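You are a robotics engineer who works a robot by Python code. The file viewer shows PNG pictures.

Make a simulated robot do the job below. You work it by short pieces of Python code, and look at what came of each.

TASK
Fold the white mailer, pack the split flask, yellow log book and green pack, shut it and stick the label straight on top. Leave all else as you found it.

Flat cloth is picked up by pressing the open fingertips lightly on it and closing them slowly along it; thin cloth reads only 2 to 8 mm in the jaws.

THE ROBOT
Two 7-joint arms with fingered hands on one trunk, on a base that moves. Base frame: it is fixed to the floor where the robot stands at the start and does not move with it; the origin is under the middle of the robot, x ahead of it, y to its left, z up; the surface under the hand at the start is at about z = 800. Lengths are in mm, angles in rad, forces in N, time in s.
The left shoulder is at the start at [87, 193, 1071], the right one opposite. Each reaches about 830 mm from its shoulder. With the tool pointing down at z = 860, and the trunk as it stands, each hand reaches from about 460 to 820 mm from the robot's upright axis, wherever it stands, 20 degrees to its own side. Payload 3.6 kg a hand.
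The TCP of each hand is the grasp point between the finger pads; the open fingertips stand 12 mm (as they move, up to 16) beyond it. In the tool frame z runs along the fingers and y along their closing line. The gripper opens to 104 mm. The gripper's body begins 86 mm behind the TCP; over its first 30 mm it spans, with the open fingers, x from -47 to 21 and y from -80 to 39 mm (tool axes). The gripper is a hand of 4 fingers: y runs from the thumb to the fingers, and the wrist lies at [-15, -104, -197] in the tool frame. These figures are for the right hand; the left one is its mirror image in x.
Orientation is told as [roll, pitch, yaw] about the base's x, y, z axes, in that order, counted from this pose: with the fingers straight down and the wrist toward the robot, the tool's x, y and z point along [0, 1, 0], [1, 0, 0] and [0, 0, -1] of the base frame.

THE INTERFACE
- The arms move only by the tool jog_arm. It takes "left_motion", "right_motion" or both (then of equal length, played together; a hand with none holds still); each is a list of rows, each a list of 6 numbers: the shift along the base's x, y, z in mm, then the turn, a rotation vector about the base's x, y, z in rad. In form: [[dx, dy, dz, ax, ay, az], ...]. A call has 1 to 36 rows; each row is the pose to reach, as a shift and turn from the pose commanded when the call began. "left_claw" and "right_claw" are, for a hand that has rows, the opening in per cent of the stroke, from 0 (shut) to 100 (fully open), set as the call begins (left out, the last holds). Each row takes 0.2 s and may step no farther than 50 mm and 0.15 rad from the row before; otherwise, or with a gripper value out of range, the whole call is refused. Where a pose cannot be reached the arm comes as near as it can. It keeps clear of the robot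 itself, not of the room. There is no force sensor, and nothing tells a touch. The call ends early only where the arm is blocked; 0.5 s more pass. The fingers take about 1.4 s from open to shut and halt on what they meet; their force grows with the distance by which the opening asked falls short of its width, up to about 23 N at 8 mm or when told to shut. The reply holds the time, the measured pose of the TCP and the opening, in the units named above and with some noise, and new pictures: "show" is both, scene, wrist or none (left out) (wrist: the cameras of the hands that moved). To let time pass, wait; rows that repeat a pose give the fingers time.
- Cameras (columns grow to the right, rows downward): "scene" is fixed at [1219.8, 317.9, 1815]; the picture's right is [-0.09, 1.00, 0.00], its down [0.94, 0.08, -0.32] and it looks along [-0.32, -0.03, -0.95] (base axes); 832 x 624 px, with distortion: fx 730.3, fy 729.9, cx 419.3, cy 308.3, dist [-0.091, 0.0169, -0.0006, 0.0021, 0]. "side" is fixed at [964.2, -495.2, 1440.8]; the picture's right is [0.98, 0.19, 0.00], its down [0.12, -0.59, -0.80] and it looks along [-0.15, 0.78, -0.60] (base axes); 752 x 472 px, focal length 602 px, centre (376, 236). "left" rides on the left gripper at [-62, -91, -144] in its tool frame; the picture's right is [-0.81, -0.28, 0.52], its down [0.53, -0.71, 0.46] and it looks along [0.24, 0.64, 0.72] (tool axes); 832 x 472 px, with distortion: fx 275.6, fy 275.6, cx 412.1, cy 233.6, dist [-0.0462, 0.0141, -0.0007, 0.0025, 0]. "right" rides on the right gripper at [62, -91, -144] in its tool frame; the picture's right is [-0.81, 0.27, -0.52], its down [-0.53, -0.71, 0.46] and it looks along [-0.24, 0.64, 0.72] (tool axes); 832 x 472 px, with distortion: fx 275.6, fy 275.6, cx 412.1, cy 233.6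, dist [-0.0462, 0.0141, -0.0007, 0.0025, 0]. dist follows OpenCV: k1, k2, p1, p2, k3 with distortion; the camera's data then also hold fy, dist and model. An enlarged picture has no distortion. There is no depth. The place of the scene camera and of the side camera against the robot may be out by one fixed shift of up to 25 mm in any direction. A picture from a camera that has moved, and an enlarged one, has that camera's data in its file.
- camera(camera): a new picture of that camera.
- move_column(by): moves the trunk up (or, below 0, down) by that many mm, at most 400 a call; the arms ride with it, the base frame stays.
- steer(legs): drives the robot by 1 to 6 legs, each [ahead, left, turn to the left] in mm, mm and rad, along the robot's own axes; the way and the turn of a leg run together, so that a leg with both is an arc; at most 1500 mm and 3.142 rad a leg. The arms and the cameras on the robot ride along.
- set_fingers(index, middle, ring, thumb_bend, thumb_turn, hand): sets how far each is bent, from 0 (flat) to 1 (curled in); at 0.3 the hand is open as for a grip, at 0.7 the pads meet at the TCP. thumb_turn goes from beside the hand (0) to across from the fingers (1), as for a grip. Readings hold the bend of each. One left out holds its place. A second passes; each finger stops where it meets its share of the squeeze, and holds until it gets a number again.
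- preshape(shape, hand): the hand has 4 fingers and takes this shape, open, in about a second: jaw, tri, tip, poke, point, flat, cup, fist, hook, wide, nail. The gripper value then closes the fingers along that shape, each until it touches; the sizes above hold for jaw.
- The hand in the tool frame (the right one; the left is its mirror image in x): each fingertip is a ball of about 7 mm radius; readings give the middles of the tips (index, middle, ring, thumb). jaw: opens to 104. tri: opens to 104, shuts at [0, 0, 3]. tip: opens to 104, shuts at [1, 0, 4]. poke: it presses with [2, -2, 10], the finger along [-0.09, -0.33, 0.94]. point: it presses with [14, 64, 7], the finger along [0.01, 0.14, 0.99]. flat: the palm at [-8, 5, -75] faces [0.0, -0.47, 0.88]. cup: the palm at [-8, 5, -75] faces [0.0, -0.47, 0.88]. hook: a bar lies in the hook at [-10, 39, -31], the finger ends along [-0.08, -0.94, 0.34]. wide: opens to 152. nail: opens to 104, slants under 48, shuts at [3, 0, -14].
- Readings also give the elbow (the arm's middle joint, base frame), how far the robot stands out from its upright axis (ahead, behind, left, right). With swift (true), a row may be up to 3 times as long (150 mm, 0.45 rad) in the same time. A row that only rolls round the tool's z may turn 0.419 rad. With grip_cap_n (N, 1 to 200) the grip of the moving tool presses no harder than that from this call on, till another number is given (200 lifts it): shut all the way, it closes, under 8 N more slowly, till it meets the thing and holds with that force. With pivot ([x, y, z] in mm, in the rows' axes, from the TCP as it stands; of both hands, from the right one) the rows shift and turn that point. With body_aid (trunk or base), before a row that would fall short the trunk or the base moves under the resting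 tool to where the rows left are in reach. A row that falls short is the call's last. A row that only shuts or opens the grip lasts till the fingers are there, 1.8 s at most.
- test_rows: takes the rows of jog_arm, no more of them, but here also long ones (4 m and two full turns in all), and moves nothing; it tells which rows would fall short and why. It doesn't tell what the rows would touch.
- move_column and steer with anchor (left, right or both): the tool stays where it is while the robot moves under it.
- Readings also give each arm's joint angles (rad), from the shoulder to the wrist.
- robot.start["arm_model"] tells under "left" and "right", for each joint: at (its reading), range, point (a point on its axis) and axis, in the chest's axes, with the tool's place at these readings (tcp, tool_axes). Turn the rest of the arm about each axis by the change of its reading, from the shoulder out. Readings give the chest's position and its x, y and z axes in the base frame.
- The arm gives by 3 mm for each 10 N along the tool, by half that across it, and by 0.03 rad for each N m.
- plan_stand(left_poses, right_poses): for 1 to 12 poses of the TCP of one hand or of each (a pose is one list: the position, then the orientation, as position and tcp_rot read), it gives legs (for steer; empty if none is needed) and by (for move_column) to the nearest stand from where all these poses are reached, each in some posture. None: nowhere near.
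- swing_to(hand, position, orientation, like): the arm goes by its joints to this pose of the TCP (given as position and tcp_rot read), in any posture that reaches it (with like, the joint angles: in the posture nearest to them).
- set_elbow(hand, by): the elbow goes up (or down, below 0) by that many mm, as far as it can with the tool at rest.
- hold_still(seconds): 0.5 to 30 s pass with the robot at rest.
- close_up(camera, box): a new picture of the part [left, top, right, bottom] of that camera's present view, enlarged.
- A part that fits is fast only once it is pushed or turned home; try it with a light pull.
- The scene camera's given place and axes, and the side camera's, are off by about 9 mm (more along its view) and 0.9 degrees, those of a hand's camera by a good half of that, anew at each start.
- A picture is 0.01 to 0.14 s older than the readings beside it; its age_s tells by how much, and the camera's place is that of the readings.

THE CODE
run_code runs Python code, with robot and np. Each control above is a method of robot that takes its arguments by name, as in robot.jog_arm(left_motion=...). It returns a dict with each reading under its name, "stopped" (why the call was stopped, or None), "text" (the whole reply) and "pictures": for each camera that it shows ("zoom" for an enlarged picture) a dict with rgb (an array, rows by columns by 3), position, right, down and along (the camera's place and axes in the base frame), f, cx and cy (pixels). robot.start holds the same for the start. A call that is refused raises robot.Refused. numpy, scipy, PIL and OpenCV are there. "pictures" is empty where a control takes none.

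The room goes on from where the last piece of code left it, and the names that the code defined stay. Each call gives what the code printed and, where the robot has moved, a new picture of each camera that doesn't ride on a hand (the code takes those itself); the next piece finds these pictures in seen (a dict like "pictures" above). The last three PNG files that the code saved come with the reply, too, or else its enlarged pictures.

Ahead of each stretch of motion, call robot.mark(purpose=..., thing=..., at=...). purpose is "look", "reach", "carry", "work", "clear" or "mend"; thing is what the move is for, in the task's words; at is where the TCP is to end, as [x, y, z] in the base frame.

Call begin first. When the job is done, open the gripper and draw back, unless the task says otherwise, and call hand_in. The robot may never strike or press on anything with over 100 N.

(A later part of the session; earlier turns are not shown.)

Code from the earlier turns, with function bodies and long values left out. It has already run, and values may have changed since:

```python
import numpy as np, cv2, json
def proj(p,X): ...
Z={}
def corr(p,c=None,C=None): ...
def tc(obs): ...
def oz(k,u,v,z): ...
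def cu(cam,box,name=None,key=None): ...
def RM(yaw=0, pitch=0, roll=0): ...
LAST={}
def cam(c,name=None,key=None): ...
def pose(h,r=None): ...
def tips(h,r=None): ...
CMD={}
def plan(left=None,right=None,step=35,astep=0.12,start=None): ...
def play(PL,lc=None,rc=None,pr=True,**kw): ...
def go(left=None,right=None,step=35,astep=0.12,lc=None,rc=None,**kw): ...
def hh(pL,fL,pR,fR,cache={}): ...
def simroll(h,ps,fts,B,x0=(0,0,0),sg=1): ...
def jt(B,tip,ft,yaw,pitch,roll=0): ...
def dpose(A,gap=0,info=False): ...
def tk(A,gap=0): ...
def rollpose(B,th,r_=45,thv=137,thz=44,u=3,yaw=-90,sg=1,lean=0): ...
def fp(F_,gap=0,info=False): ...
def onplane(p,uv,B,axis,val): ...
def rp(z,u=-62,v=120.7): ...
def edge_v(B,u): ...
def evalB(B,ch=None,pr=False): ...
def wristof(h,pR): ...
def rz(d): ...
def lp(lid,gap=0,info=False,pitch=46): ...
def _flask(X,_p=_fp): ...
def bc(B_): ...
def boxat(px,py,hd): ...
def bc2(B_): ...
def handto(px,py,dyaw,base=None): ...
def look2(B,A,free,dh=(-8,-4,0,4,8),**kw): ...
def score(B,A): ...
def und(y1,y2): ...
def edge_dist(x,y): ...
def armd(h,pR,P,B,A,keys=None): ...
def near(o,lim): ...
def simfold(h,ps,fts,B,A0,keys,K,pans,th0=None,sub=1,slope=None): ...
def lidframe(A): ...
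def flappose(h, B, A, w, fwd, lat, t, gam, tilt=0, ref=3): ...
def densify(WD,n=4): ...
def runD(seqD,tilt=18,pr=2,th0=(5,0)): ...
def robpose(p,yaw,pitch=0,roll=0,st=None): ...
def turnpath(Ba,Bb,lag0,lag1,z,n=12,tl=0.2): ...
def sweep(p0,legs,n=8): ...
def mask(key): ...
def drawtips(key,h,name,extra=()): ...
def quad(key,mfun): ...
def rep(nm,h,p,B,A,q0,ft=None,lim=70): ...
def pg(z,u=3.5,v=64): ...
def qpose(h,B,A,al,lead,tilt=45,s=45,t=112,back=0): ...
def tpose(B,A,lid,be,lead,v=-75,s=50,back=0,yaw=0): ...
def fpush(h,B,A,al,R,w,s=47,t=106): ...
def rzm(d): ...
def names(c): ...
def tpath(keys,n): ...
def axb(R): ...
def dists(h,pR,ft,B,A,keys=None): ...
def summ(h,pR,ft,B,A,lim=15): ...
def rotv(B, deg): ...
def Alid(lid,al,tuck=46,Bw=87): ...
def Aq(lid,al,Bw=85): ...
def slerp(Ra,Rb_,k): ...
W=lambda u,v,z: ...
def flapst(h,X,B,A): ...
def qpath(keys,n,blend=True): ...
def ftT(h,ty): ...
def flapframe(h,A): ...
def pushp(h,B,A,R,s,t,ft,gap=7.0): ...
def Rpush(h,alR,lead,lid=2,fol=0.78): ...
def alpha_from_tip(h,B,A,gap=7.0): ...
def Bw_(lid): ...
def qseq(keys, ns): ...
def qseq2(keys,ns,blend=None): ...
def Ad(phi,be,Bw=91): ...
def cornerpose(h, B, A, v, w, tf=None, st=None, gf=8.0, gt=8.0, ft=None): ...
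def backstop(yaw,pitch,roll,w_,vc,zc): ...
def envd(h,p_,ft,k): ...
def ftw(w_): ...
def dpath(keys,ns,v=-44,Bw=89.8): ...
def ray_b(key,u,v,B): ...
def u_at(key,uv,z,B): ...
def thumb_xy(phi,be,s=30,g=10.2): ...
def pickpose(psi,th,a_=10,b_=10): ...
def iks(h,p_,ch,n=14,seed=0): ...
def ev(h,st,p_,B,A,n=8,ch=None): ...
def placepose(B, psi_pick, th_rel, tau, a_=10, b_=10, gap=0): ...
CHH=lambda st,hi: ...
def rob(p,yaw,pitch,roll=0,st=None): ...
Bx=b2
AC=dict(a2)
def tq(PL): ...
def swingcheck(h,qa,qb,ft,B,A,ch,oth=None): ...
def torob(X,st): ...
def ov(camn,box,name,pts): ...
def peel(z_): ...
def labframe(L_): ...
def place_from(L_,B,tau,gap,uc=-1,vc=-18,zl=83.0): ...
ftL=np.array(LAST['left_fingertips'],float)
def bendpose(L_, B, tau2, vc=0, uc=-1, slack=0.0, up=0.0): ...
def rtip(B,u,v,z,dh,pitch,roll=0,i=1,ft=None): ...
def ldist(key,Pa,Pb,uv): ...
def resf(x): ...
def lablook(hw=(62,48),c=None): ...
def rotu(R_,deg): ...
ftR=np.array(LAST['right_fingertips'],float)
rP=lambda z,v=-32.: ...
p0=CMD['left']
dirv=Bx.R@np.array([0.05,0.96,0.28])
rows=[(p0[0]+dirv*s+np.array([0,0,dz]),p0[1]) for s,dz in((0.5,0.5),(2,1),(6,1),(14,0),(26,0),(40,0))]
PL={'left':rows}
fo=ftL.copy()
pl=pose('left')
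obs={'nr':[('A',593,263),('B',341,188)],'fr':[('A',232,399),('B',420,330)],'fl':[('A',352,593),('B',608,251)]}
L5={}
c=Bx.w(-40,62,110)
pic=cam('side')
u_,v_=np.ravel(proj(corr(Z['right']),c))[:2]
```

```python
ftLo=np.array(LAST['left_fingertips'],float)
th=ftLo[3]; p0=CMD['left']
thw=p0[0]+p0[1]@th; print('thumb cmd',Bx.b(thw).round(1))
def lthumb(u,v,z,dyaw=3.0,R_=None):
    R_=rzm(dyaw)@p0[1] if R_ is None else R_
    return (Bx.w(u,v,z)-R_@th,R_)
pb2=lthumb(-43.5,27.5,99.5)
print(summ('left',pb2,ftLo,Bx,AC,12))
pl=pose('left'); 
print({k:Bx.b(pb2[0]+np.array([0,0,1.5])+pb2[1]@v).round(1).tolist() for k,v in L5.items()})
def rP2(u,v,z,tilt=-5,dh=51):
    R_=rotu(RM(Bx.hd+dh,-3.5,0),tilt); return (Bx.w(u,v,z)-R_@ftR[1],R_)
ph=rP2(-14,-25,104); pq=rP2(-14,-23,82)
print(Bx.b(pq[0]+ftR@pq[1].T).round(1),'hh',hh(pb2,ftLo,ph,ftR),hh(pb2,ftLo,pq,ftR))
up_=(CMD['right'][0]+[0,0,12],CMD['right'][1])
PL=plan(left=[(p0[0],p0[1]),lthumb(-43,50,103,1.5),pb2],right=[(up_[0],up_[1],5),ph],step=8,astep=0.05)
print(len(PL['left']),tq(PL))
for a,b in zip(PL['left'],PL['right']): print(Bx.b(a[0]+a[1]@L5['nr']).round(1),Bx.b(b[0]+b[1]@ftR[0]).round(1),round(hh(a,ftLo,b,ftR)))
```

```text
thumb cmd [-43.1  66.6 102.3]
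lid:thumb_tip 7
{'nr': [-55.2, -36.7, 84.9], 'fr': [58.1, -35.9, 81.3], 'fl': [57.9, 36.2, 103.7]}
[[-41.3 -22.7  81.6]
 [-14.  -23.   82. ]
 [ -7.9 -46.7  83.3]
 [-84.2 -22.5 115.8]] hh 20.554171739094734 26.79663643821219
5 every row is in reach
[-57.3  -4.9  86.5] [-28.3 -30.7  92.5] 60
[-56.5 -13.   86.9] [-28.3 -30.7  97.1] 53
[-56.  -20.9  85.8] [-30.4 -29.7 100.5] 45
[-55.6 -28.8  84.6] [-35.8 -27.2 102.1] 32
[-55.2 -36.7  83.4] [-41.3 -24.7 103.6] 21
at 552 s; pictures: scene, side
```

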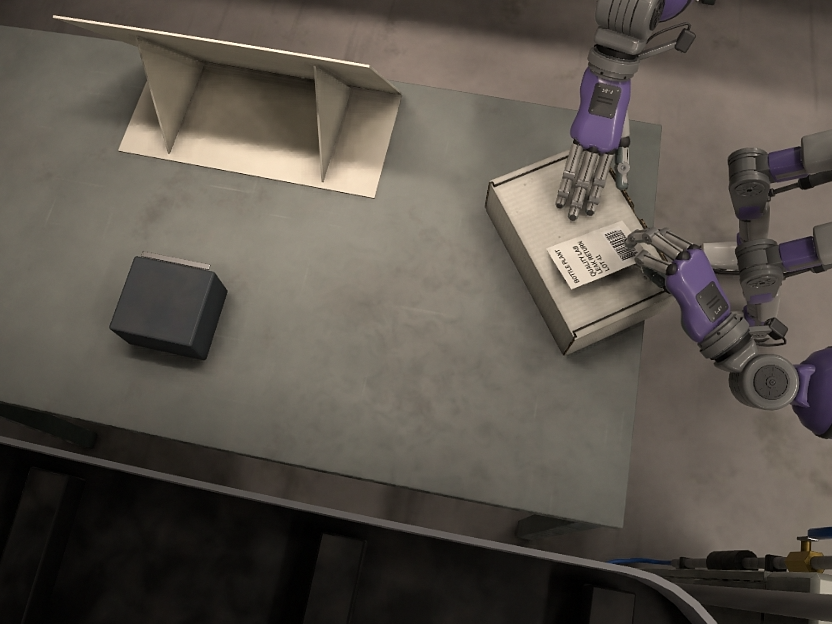

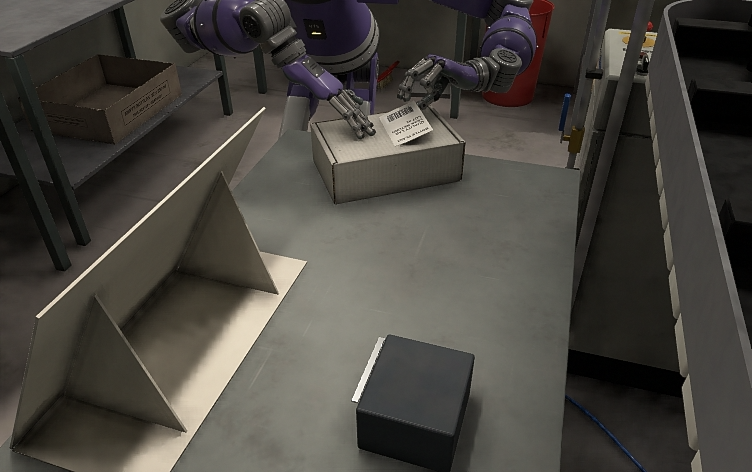

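```python
PL=plan(left=[(p0[0]+[0,0,3],p0[1],3),lthumb(-43,42,105,2),(pb2[0],pb2[1],6)],right=[(up_[0],up_[1],6),ph],step=9,astep=0.05)
print(len(PL['left']),tq(PL))
robot.mark(purpose='mend',thing='label',at=pb2[0].round().tolist())
r=play(PL); lablook(); cu('right',[330,70,530,230],'c.png','C')
print(Bx.b(tips('right')).round(1)); print(Bx.b(tips('left')).round(1))
```

```text
7 every row is in reach
t 554.1 rows 7
  left [789.8 570.7 919.7] err [ 0.2  0.  -0.5] [ 0.  -0.1  0.1] w 20.7 bend [0.63, 0.63, 0.95, 0.61, 1.0] q [0.47, 1.25, -0.02, 1.86, -0.03, 0.52, 1.15] el [991.6, 1010.4, 960.3]
  right [663.9 552.8 900.8] err [ 1.6 -0.7 -1.8] [-0.1  0.  -0.4] w 39.0 bend [0.06, 0.01, 0.08, 0.72, 0.06] q [2.03, 0.02, -1.18, 1.23, 1.35, -1.37, -0.22] el [341.9, 697.2, 1033.1]
scene {'nr': [519.0, 155.0], 'fr': [172.0, 297.0], 'fl': [293.0, 521.0], 'nl': [646.0, 372.0]}
side {'nr': [240.0, 214.0], 'fr': [327.0, 348.0], 'fl': [521.0, 317.0], 'nl': [421.0, 187.0]}
[[-38.7 -22.8 103. ]
 [-12.9 -24.3 101.4]
 [ -7.  -49.1 103.9]
 [-82.3 -23.4 135.8]]
[[-48.5   6.6 127.4]
 [-32.6  13.3 130.8]
 [-37.9  77.2 142.8]
 [-43.5  28.4  99.4]]
at 554 s; pictures: scene, side, a.png, b.png, c.png
```

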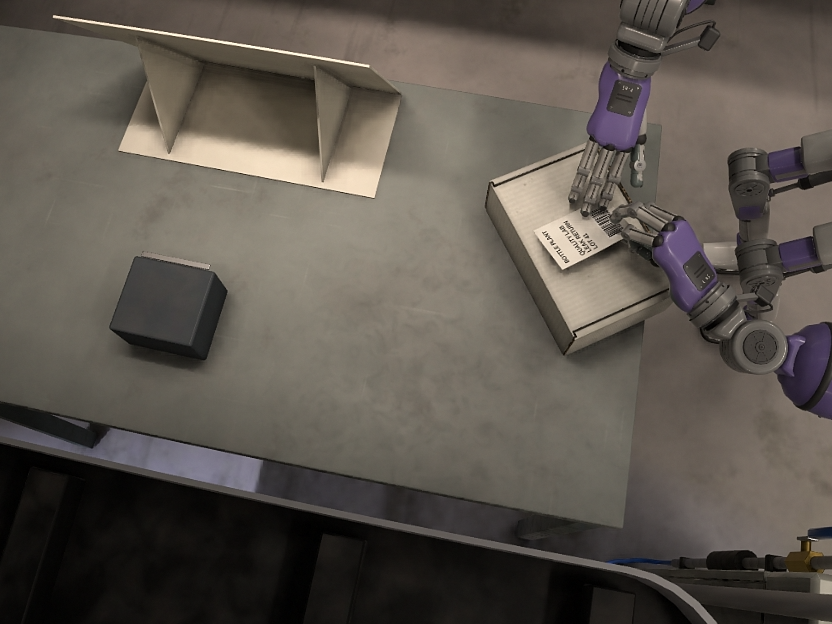

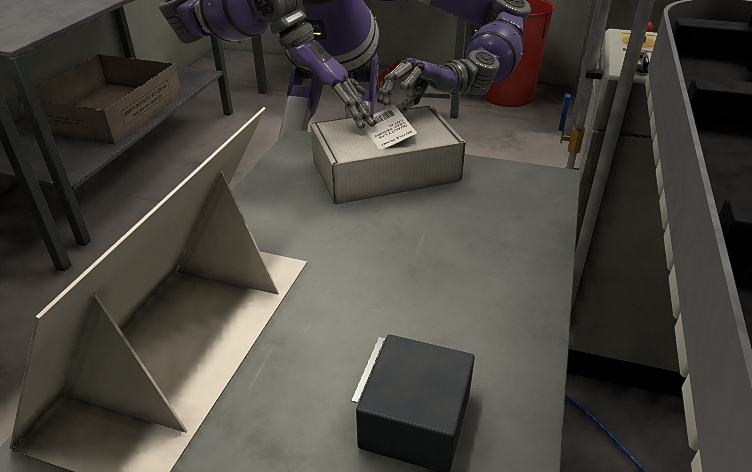

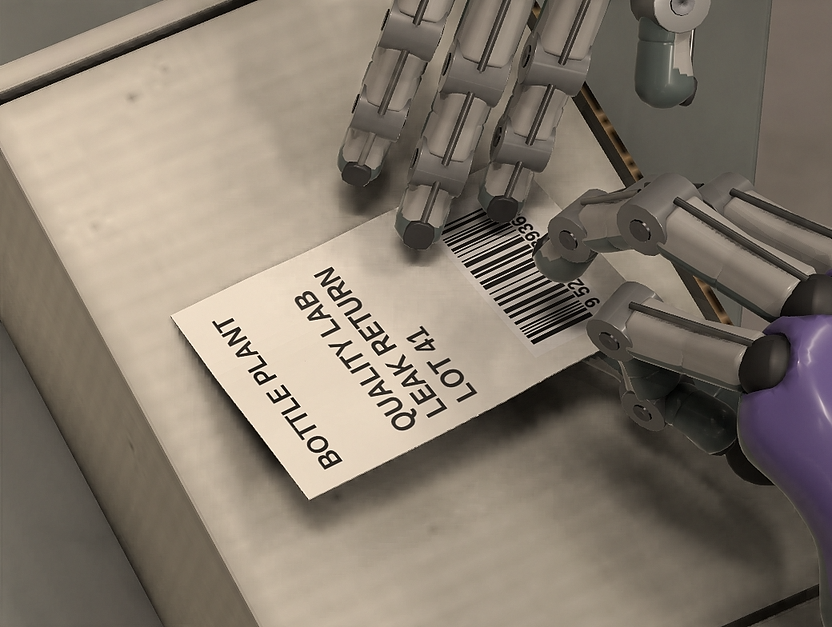

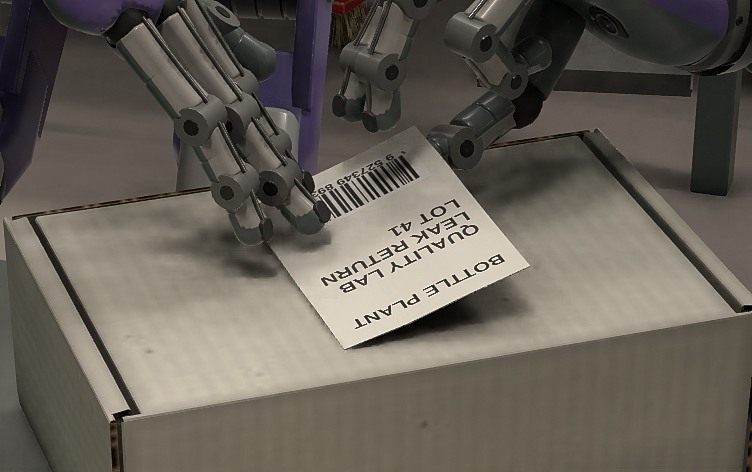

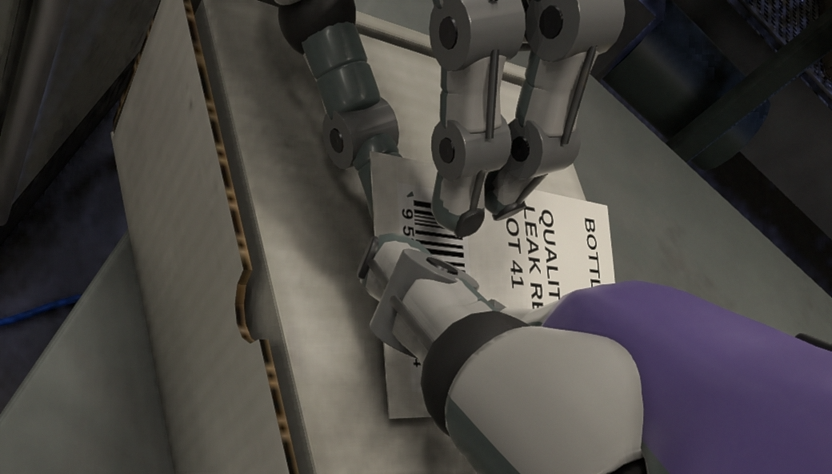

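```python
for k,o in {'fr':[('A',171,317),('B',345,348)],'fl':[('A',309,499),('B',531,266)],'nl':[('C',372,152),('B',414,126)]}.items():
    X,e=tc(o); print(k,Bx.b(X).round(1),np.round(e,1))
for z in(83.5,86):
    print(z,[Bx.b(oz(*a,802.3+z)).round(1).tolist() for a in (('A',171,317),('A',300,253),('A',396,207),('B',345,348),('B',272,248),('C',389,419))])
# edge by two planes
def plane(k,a,b):
    pic=corr(Z[k]); o=np.array(pic['position']); d1=oz(k,*a,800)-o; d2=oz(k,*b,800)-o; n=np.cross(d1,d2); return o,n/np.linalg.norm(n)
o1,n1=plane('A',(171,317),(396,207)); o2,n2=plane('B',(345,348),(272,248)); d=np.cross(n1,n2); d/=np.linalg.norm(d); d=d@Bx.R; d*=np.sign(d[0]); print('right edge dir',d.round(3),np.degrees(np.arctan2(d[1],d[0])))
```

```text
fr [ 59.5 -32.2  83.7] [0. 0.]
fl [ 56.5  40.3 104.1] [0.5 0.5]
nl [-56.1  33.7 110.6] [0.2 0.2]
83.5 [[59.4, -32.3, 83.5], [15.9, -35.4, 83.5], [-16.5, -37.3, 83.5], [59.2, -32.1, 83.5], [-24.8, -34.7, 83.5], [-52.4, -36.5, 83.5]]
86 [[60.3, -31.4, 86.0], [16.9, -34.5, 86.0], [-15.5, -36.4, 86.0], [63.4, -33.5, 86.0], [-20.1, -36.1, 86.0], [-54.4, -37.6, 86.0]]
right edge dir [ 1.   0.1 -0. ] 3.089626582232648
at 554 s; pictures: none, as the robot has not moved
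```

```python
pb3=lthumb(-43.5,32.3,99.0,1.2)
ph=rP2(-14,-21,101)
PL=plan(left=[pb3],right=[ph],step=2.5,astep=0.05); print(len(PL['left']),tq(PL),hh(pb3,ftLo,ph,ftR))
robot.mark(purpose='mend',thing='label',at=pb3[0].round().tolist())
r=play(PL); lablook(); cu('right',[330,70,530,230],'c.png','C')
print(Bx.b(tips('right')).round(1)); print(Bx.b(tips('left')).round(1))
```

```text
2 every row is in reach 22.19926334946704
t 555.0 rows 2
  left [795.  573.6 920.7] err [1.3 0.5 1. ] [-0.1 -0.2  0.1] w 17.7 bend [0.63, 0.63, 0.95, 0.63, 1.0] q [0.48, 1.26, -0.03, 1.82, -0.03, 0.58, 1.16] el [994.1, 1009.7, 966.8]
  right [666.7 554.4 898.6] err [ 0.9 -1.  -1. ] [ 0.1 -0.1 -0.2] w 39.0 bend [0.06, 0.01, 0.08, 0.72, 0.06] q [2.03, 0.01, -1.18, 1.23, 1.35, -1.36, -0.22] el [344.7, 697.2, 1030.3]
scene {'nr': [519.0, 155.0], 'fr': [172.0, 297.0], 'fl': [293.0, 521.0], 'nl': [646.0, 372.0]}
side {'nr': [240.0, 214.0], 'fr': [327.0, 348.0], 'fl': [521.0, 317.0], 'nl': [421.0, 187.0]}
[[-39.  -19.4 100.9]
 [-13.2 -20.9  99.2]
 [ -7.3 -45.6 101.7]
 [-82.5 -20.3 133.9]]
[[-49.1  12.7 128.3]
 [-33.   18.9 131.8]
 [-36.3  82.9 143.8]
 [-43.3  34.4 100.4]]
at 555 s; pictures: scene, side, a.png, b.png, c.png
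```

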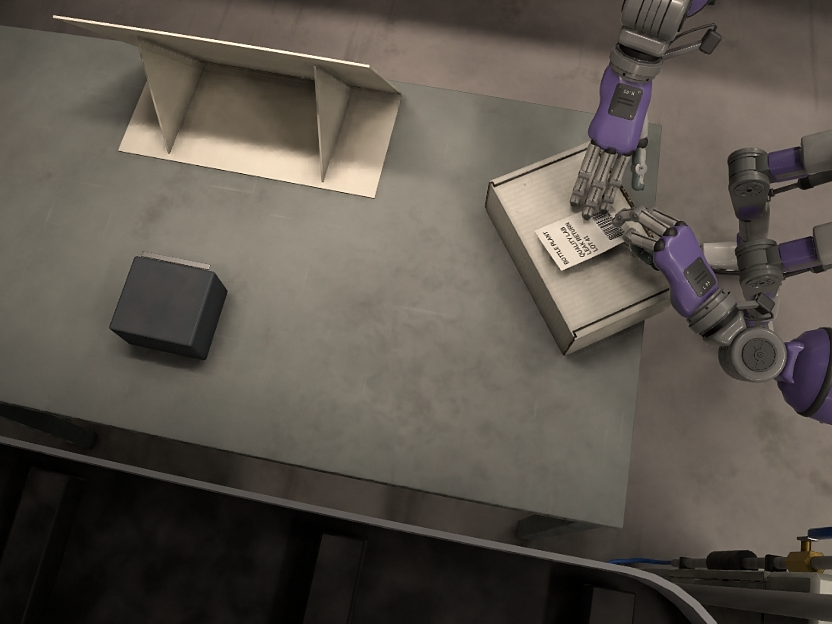

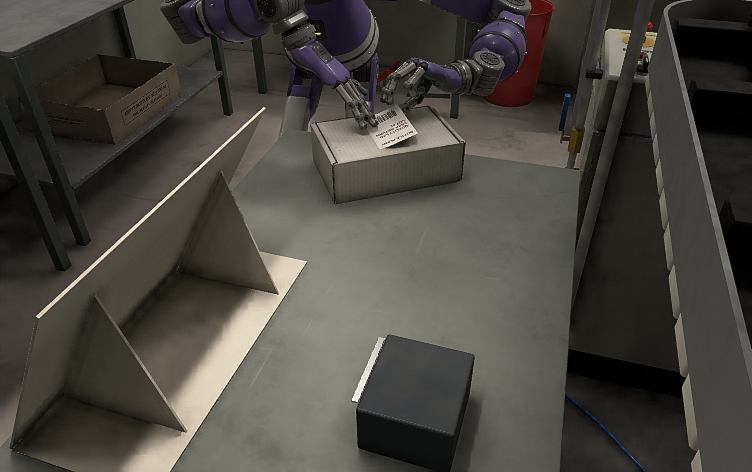

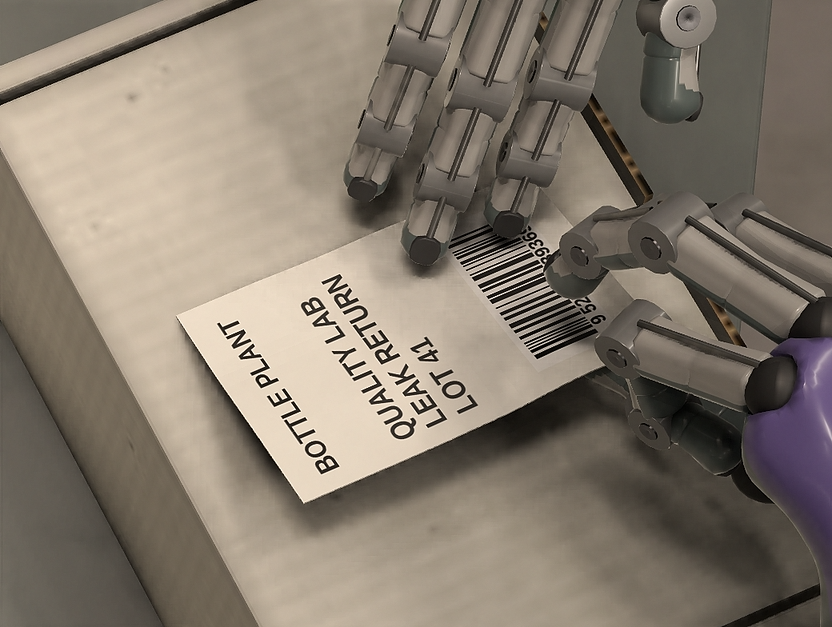

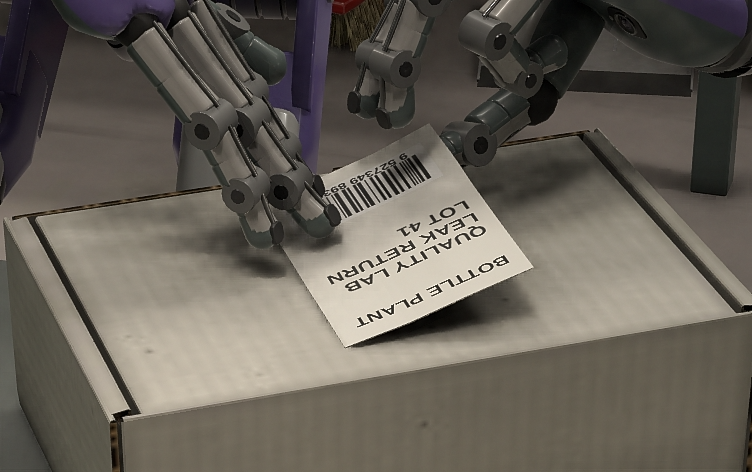

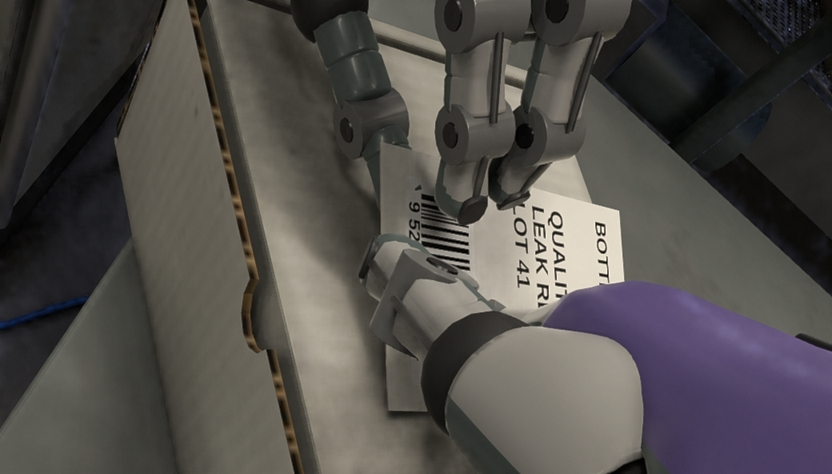

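```python
for k,o in {'fr':[('A',177,317),('B',346,346)],'fl':[('A',303,503),('B',533,267)],'nl':[('C',381,143),('B',429,124)]}.items():
    X,e=tc(o); print(k,Bx.b(X).round(1),np.round(e,1))
print([Bx.b(oz(*a,802.3+83.5)).round(1).tolist() for a in (('A',177,317),('A',403,222),('B',346,346),('B',284,250),('C',388,411))])
o1,n1=plane('A',(177,317),(403,222)); o2,n2=plane('B',(346,346),(284,250)); d=np.cross(n1,n2); d/=np.linalg.norm(d); d=d@Bx.R; d*=np.sign(d[0]); print('right edge dir',d.round(3),np.degrees(np.arctan2(d[1],d[0])))
```

```text
fr [ 57.9 -31.4  83.6] [0.1 0.1]
fl [ 58.5  40.6 104.5] [0.2 0.2]
nl [-55.4  39.4 110.5] [0.7 0.7]
[[57.8, -31.6, 83.5], [-16.2, -32.2, 83.5], [57.8, -31.3, 83.5], [-21.7, -30.8, 83.5], [-55.6, -31.5, 83.5]]
right edge dir [ 1.  0. -0.] 0.14716356471158917
at 555 s; pictures: none, as the robot has not moved
```

```python
pq=rP2(-14,-20.5,84)
robot.mark(purpose='work',thing='label',at=pq[0].round().tolist())
r=go(right=[rP2(-14,-20.5,93),(pq[0],pq[1],3)],step=5)
lablook(); cu('right',[330,70,530,230],'c.png','C')
print(Bx.b(tips('right')).round(1), np.array(LAST['right_fingertips'])-ftR); print(Bx.b(tips('left')).round(1))
```

```text
t 556.5 rows 5
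  right [668.2 556.2 885.3] err [2.  0.6 2.7] [-0.4 -1.1 -0.2] w 39.2 bend [0.03, 0.0, 0.08, 0.7, 0.01] q [1.99, 0.02, -1.19, 1.26, 1.33, -1.33, -0.22] el [341.4, 700.6, 1016.4]
scene {'nr': [519.0, 155.0], 'fr': [172.0, 297.0], 'fl': [293.0, 521.0], 'nl': [646.0, 372.0]}
side {'nr': [240.0, 214.0], 'fr': [327.0, 348.0], 'fl': [521.0, 317.0], 'nl': [421.0, 187.0]}
[[-38.  -15.4  91.4]
 [-14.1 -17.8  90. ]
 [ -7.3 -42.8  90. ]
 [-84.1 -18.5 121.5]] [[-0.4  3.7 -3.8]
 [ 1.1  0.2 -1.3]
 [-0.2 -0.2 -0.2]
 [ 0.   0.   0. ]]
[[-49.3  12.4 128.4]
 [-33.2  18.6 131.9]
 [-36.7  82.6 144. ]
 [-43.6  34.1 100.5]]
at 556 s; pictures: scene, side, a.png, b.png, c.png
```

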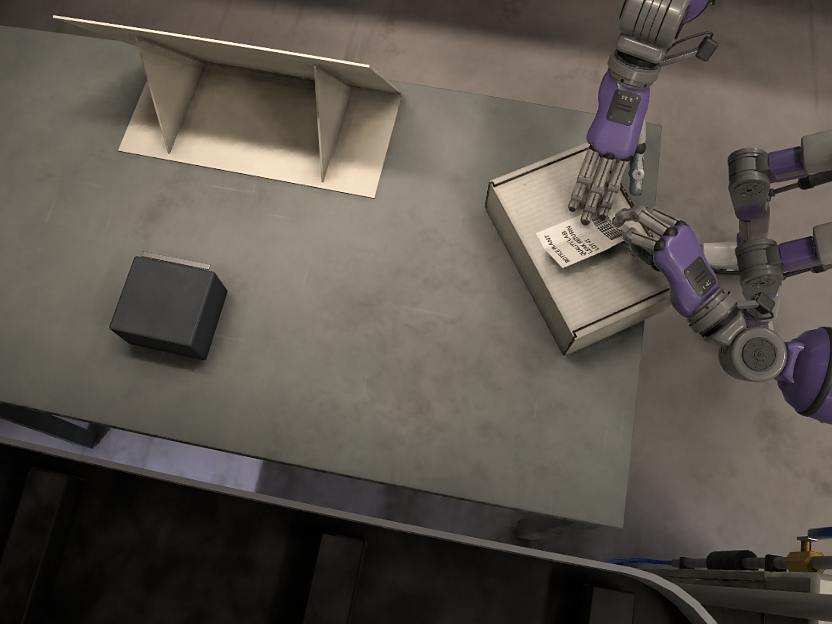

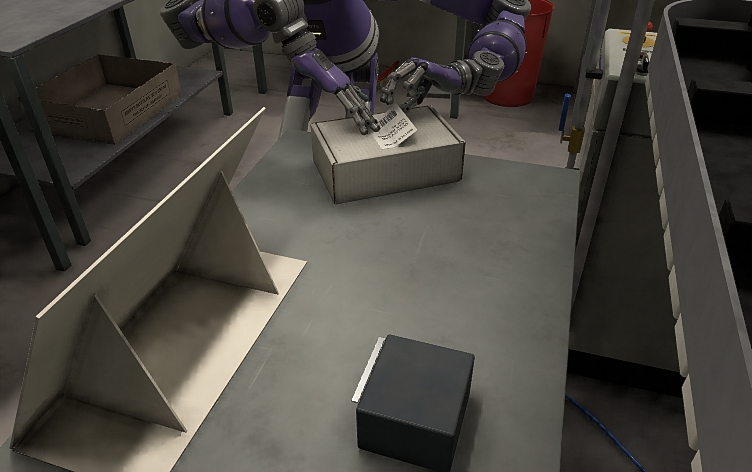

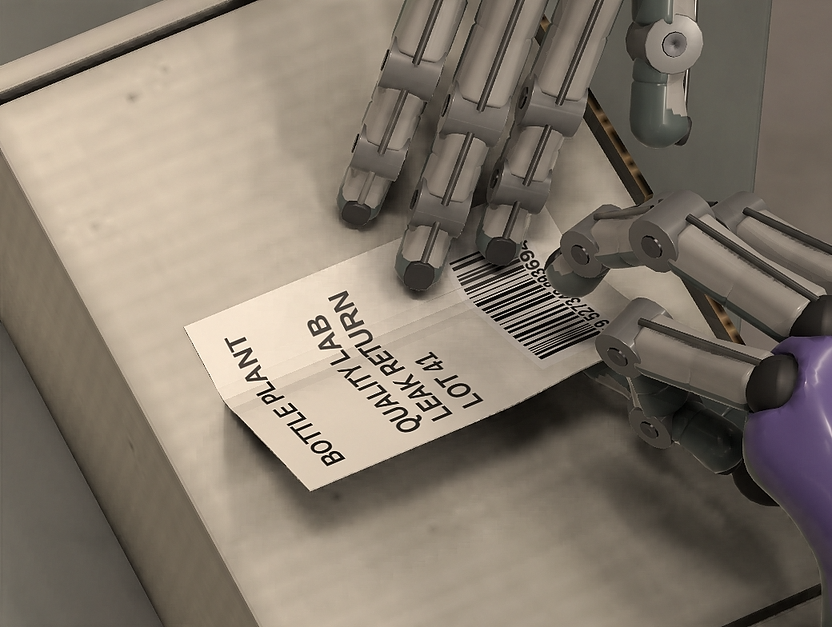

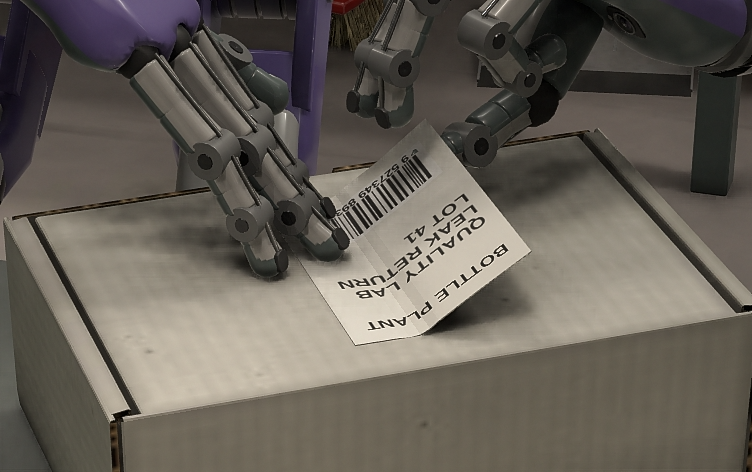

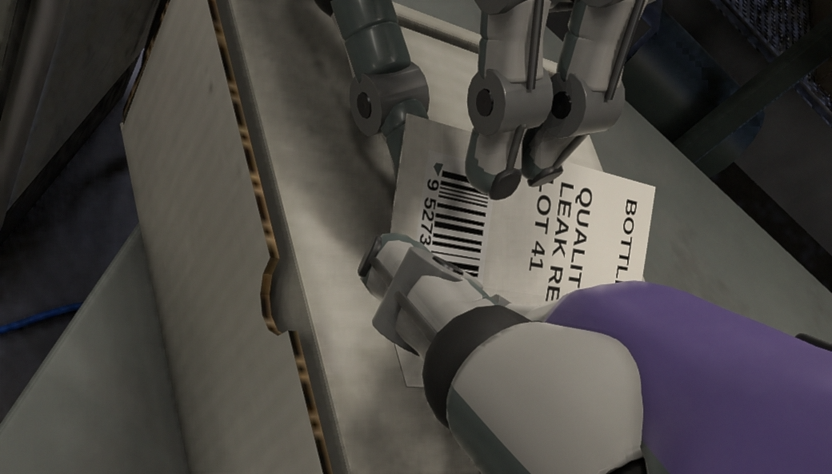

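```python
def labedge(pa,pb_,z=83.0,k='A'):
    a=Bx.b(oz(k,*pa,802.3+z)); b=Bx.b(oz(k,*pb_,802.3+z)); print(a.round(1),b.round(1),'yaw %.1f'%np.degrees(np.arctan2(a[1]-b[1],a[0]-b[0])))
labedge((184,328),(400,240))
pq=rP2(-16,-23.5,76)
robot.mark(purpose='work',thing='label',at=pq[0].round().tolist())
r=go(right=[pq],step=3)
print(Bx.b(tips('right')).round(1), np.array(LAST['right_fingertips'])-ftR)
lablook(); cu('right',[330,70,530,230],'c.png','C')
```

```text
[ 57.4 -27.8  83. ] [-12.8 -27.6  83. ] yaw -0.2
t 557.6 rows 3
  right [667.7 555.5 881.1] err [ 5.  -0.5  6.5] [-0.9 -2.   0.2] w 40.0 bend [0.0, 0.0, 0.07, 0.7, 0.0] q [1.98, 0.04, -1.19, 1.28, 1.32, -1.31, -0.22] el [331.9, 702.5, 1011.2]
[[-35.6 -12.4  92.8]
 [-12.4 -14.6  89.4]
 [ -7.  -41.7  88.6]
 [-84.7 -19.7 118.1]] [[-0.4  7.7 -8.2]
 [ 1.8  4.1 -3.4]
 [ 0.4  1.1 -1.3]
 [ 0.   0.   0. ]]
scene {'nr': [519.0, 155.0], 'fr': [172.0, 297.0], 'fl': [293.0, 521.0], 'nl': [646.0, 372.0]}
side {'nr': [240.0, 214.0], 'fr': [327.0, 348.0], 'fl': [521.0, 317.0], 'nl': [421.0, 187.0]}
at 558 s; pictures: scene, side, a.png, b.png, c.png
```

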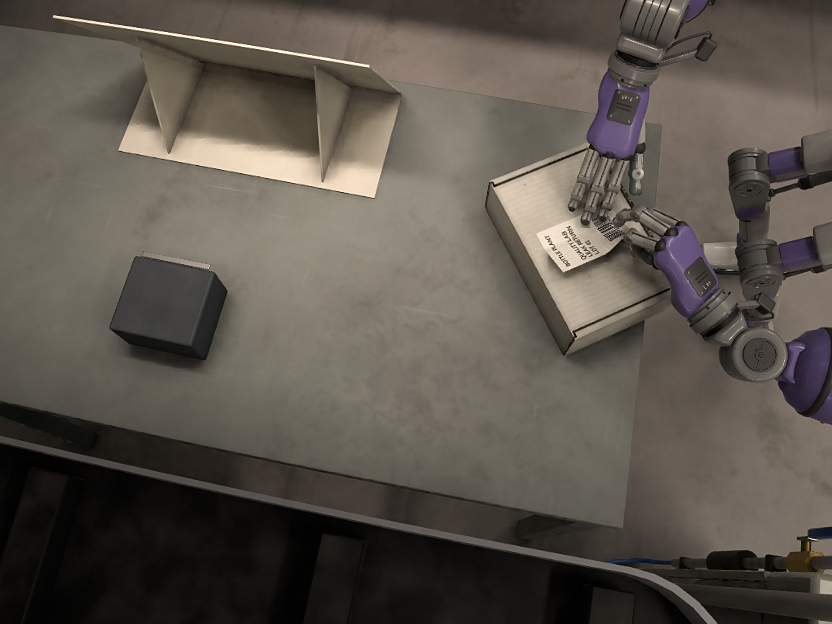

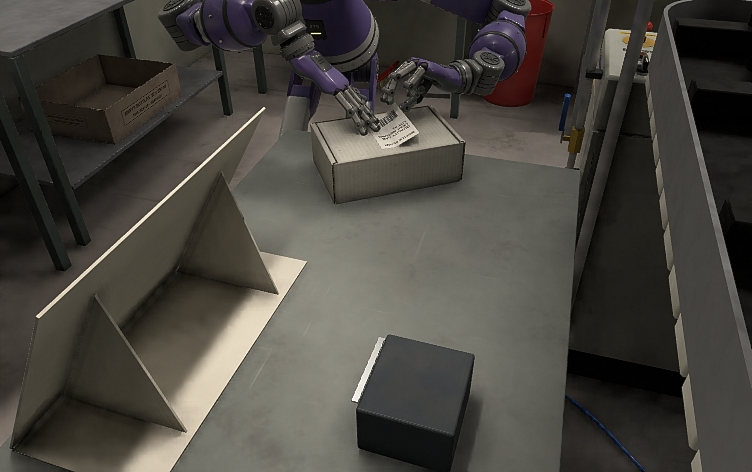

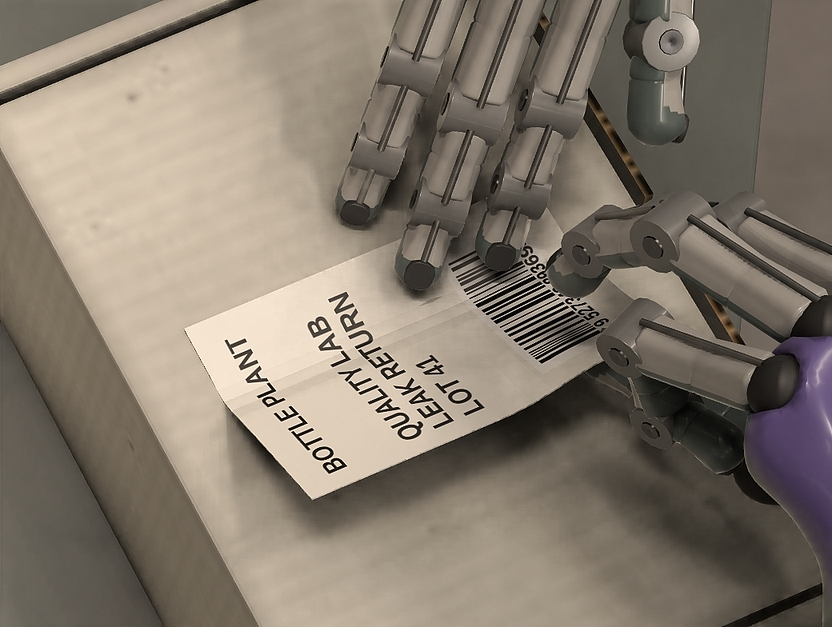

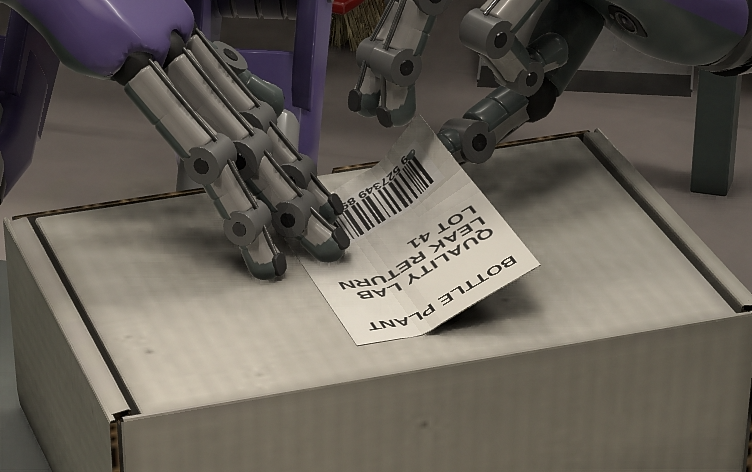

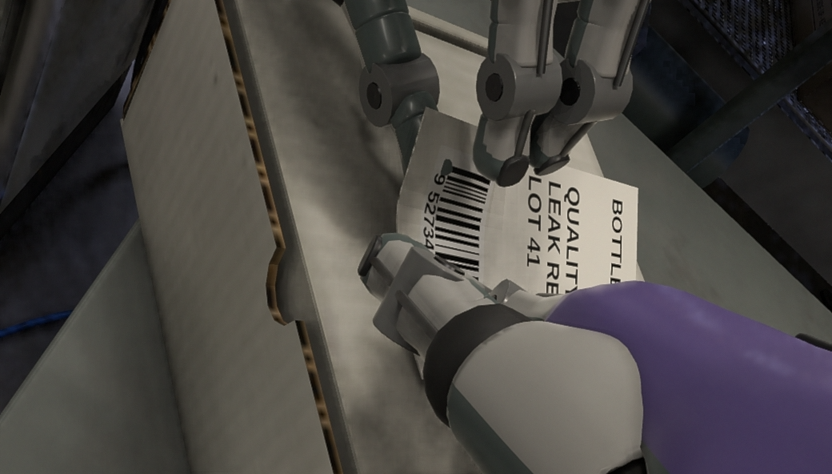

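```python
pb4=lthumb(-43.5,46.5,98.0,1.2)
print(summ('left',pb4,ftLo,Bx,AC,8))
robot.mark(purpose='clear',thing='label',at=pb4[0].round().tolist())
r=go(left=[pb4],step=3)
print(Bx.b(tips('right')).round(1)); print(Bx.b(tips('left')).round(1))
lablook(); cu('right',[330,70,530,230],'c.png','C')
```

```text
lid:thumb_tip 6
t 559.3 rows 5
  left [806.1 581.1 919.7] err [-0.1  1.2  1. ] [-0.1 -0.3  0.1] w 17.4 bend [0.63, 0.63, 0.95, 0.63, 1.0] q [0.39, 1.27, 0.05, 1.81, -0.01, 0.62, 1.15] el [995.9, 1017.0, 968.8]
[[-34.8 -11.2  92.4]
 [-12.1 -14.5  89.6]
 [ -8.1 -43.   88.1]
 [-84.6 -19.5 118.1]]
[[-50.3  26.  127.3]
 [-34.3  32.2 130.8]
 [-37.7  96.2 142.9]
 [-43.8  46.7 100.6]]
scene {'nr': [519.0, 155.0], 'fr': [172.0, 297.0], 'fl': [293.0, 521.0], 'nl': [646.0, 372.0]}
side {'nr': [240.0, 214.0], 'fr': [327.0, 348.0], 'fl': [521.0, 317.0], 'nl': [421.0, 187.0]}
at 559 s; pictures: scene, side, a.png, b.png, c.png
```

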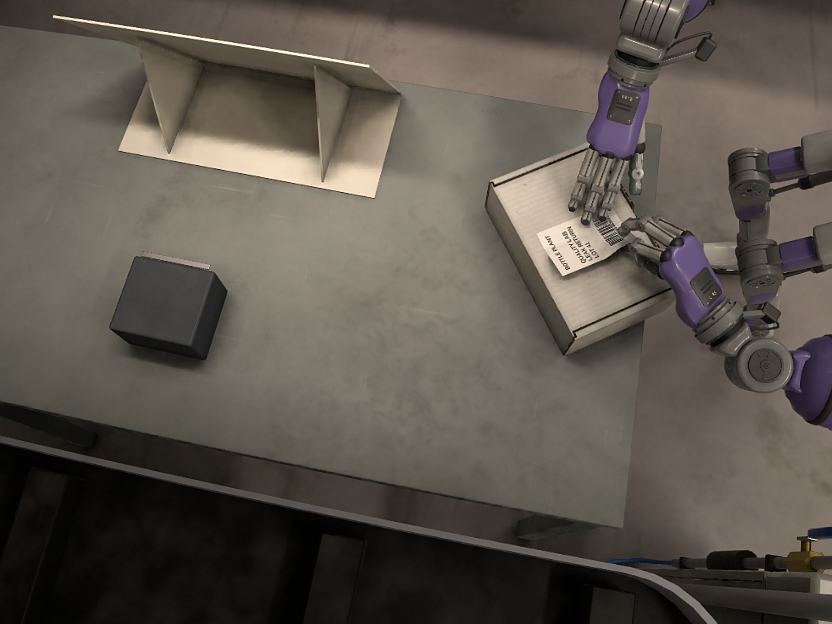

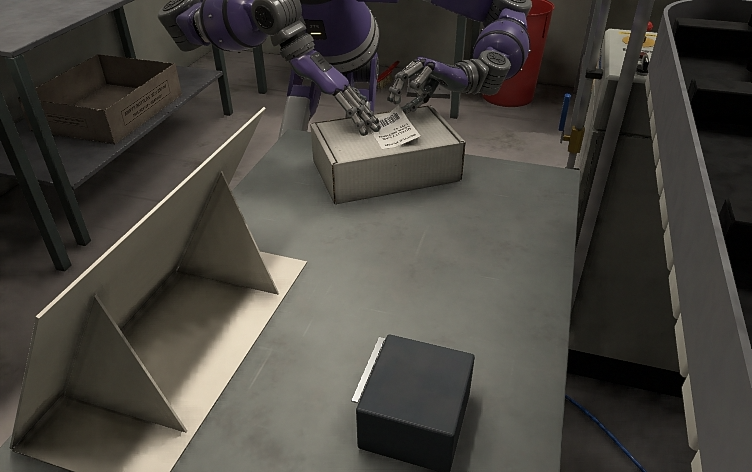

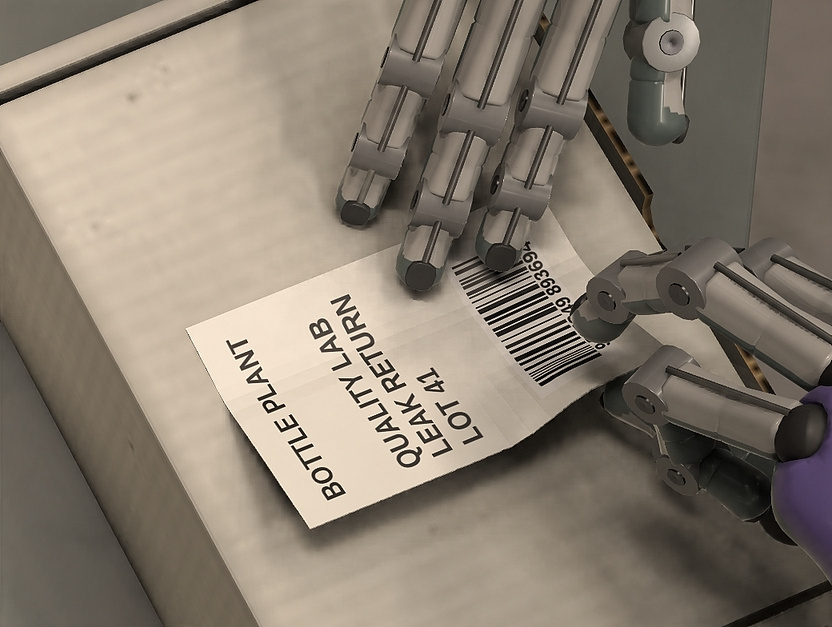

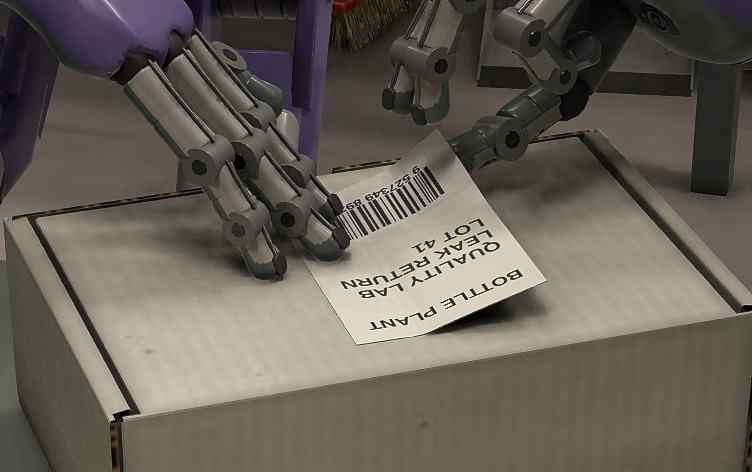

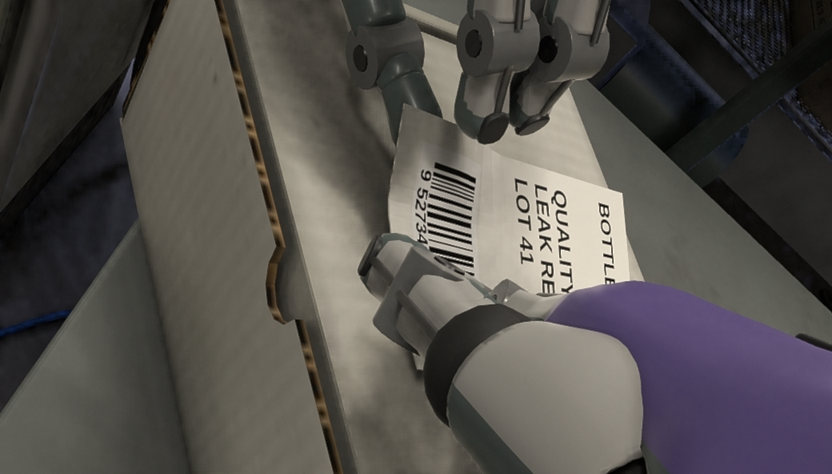

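```python
pb5=lthumb(-42,76,101.0,1.2)
robot.mark(purpose='clear',thing='label',at=pb5[0].round().tolist())
r=go(left=[(lthumb(-43.5,58,98.0,1.2)+(4,)),pb5],step=9)
print(Bx.b(tips('right')).round(1)); print(Bx.b(tips('left')).round(1))
lablook(); cu('right',[330,70,530,230],'c.png','C')
```

```text
t 560.8 rows 5
  left [833.9 593.  923.6] err [1.1 0.3 1.9] [-0.1 -0.3  0.1] w 17.4 bend [0.63, 0.63, 0.95, 0.63, 1.0] q [0.23, 1.29, 0.21, 1.76, 0.0, 0.71, 1.16] el [1000.9, 1029.3, 978.7]
[[-34.6 -11.2  92.2]
 [-12.  -14.5  89.4]
 [ -7.5 -42.5  88.3]
 [-84.5 -19.5 117.9]]
[[-47.6  56.1 131.2]
 [-31.5  62.3 134.7]
 [-34.9 126.3 146.8]
 [-41.   76.8 104.5]]
scene {'nr': [519.0, 155.0], 'fr': [172.0, 297.0], 'fl': [293.0, 521.0], 'nl': [646.0, 372.0]}
side {'nr': [240.0, 214.0], 'fr': [327.0, 348.0], 'fl': [521.0, 317.0], 'nl': [421.0, 187.0]}
at 561 s; pictures: scene, side, a.png, b.png, c.png
```

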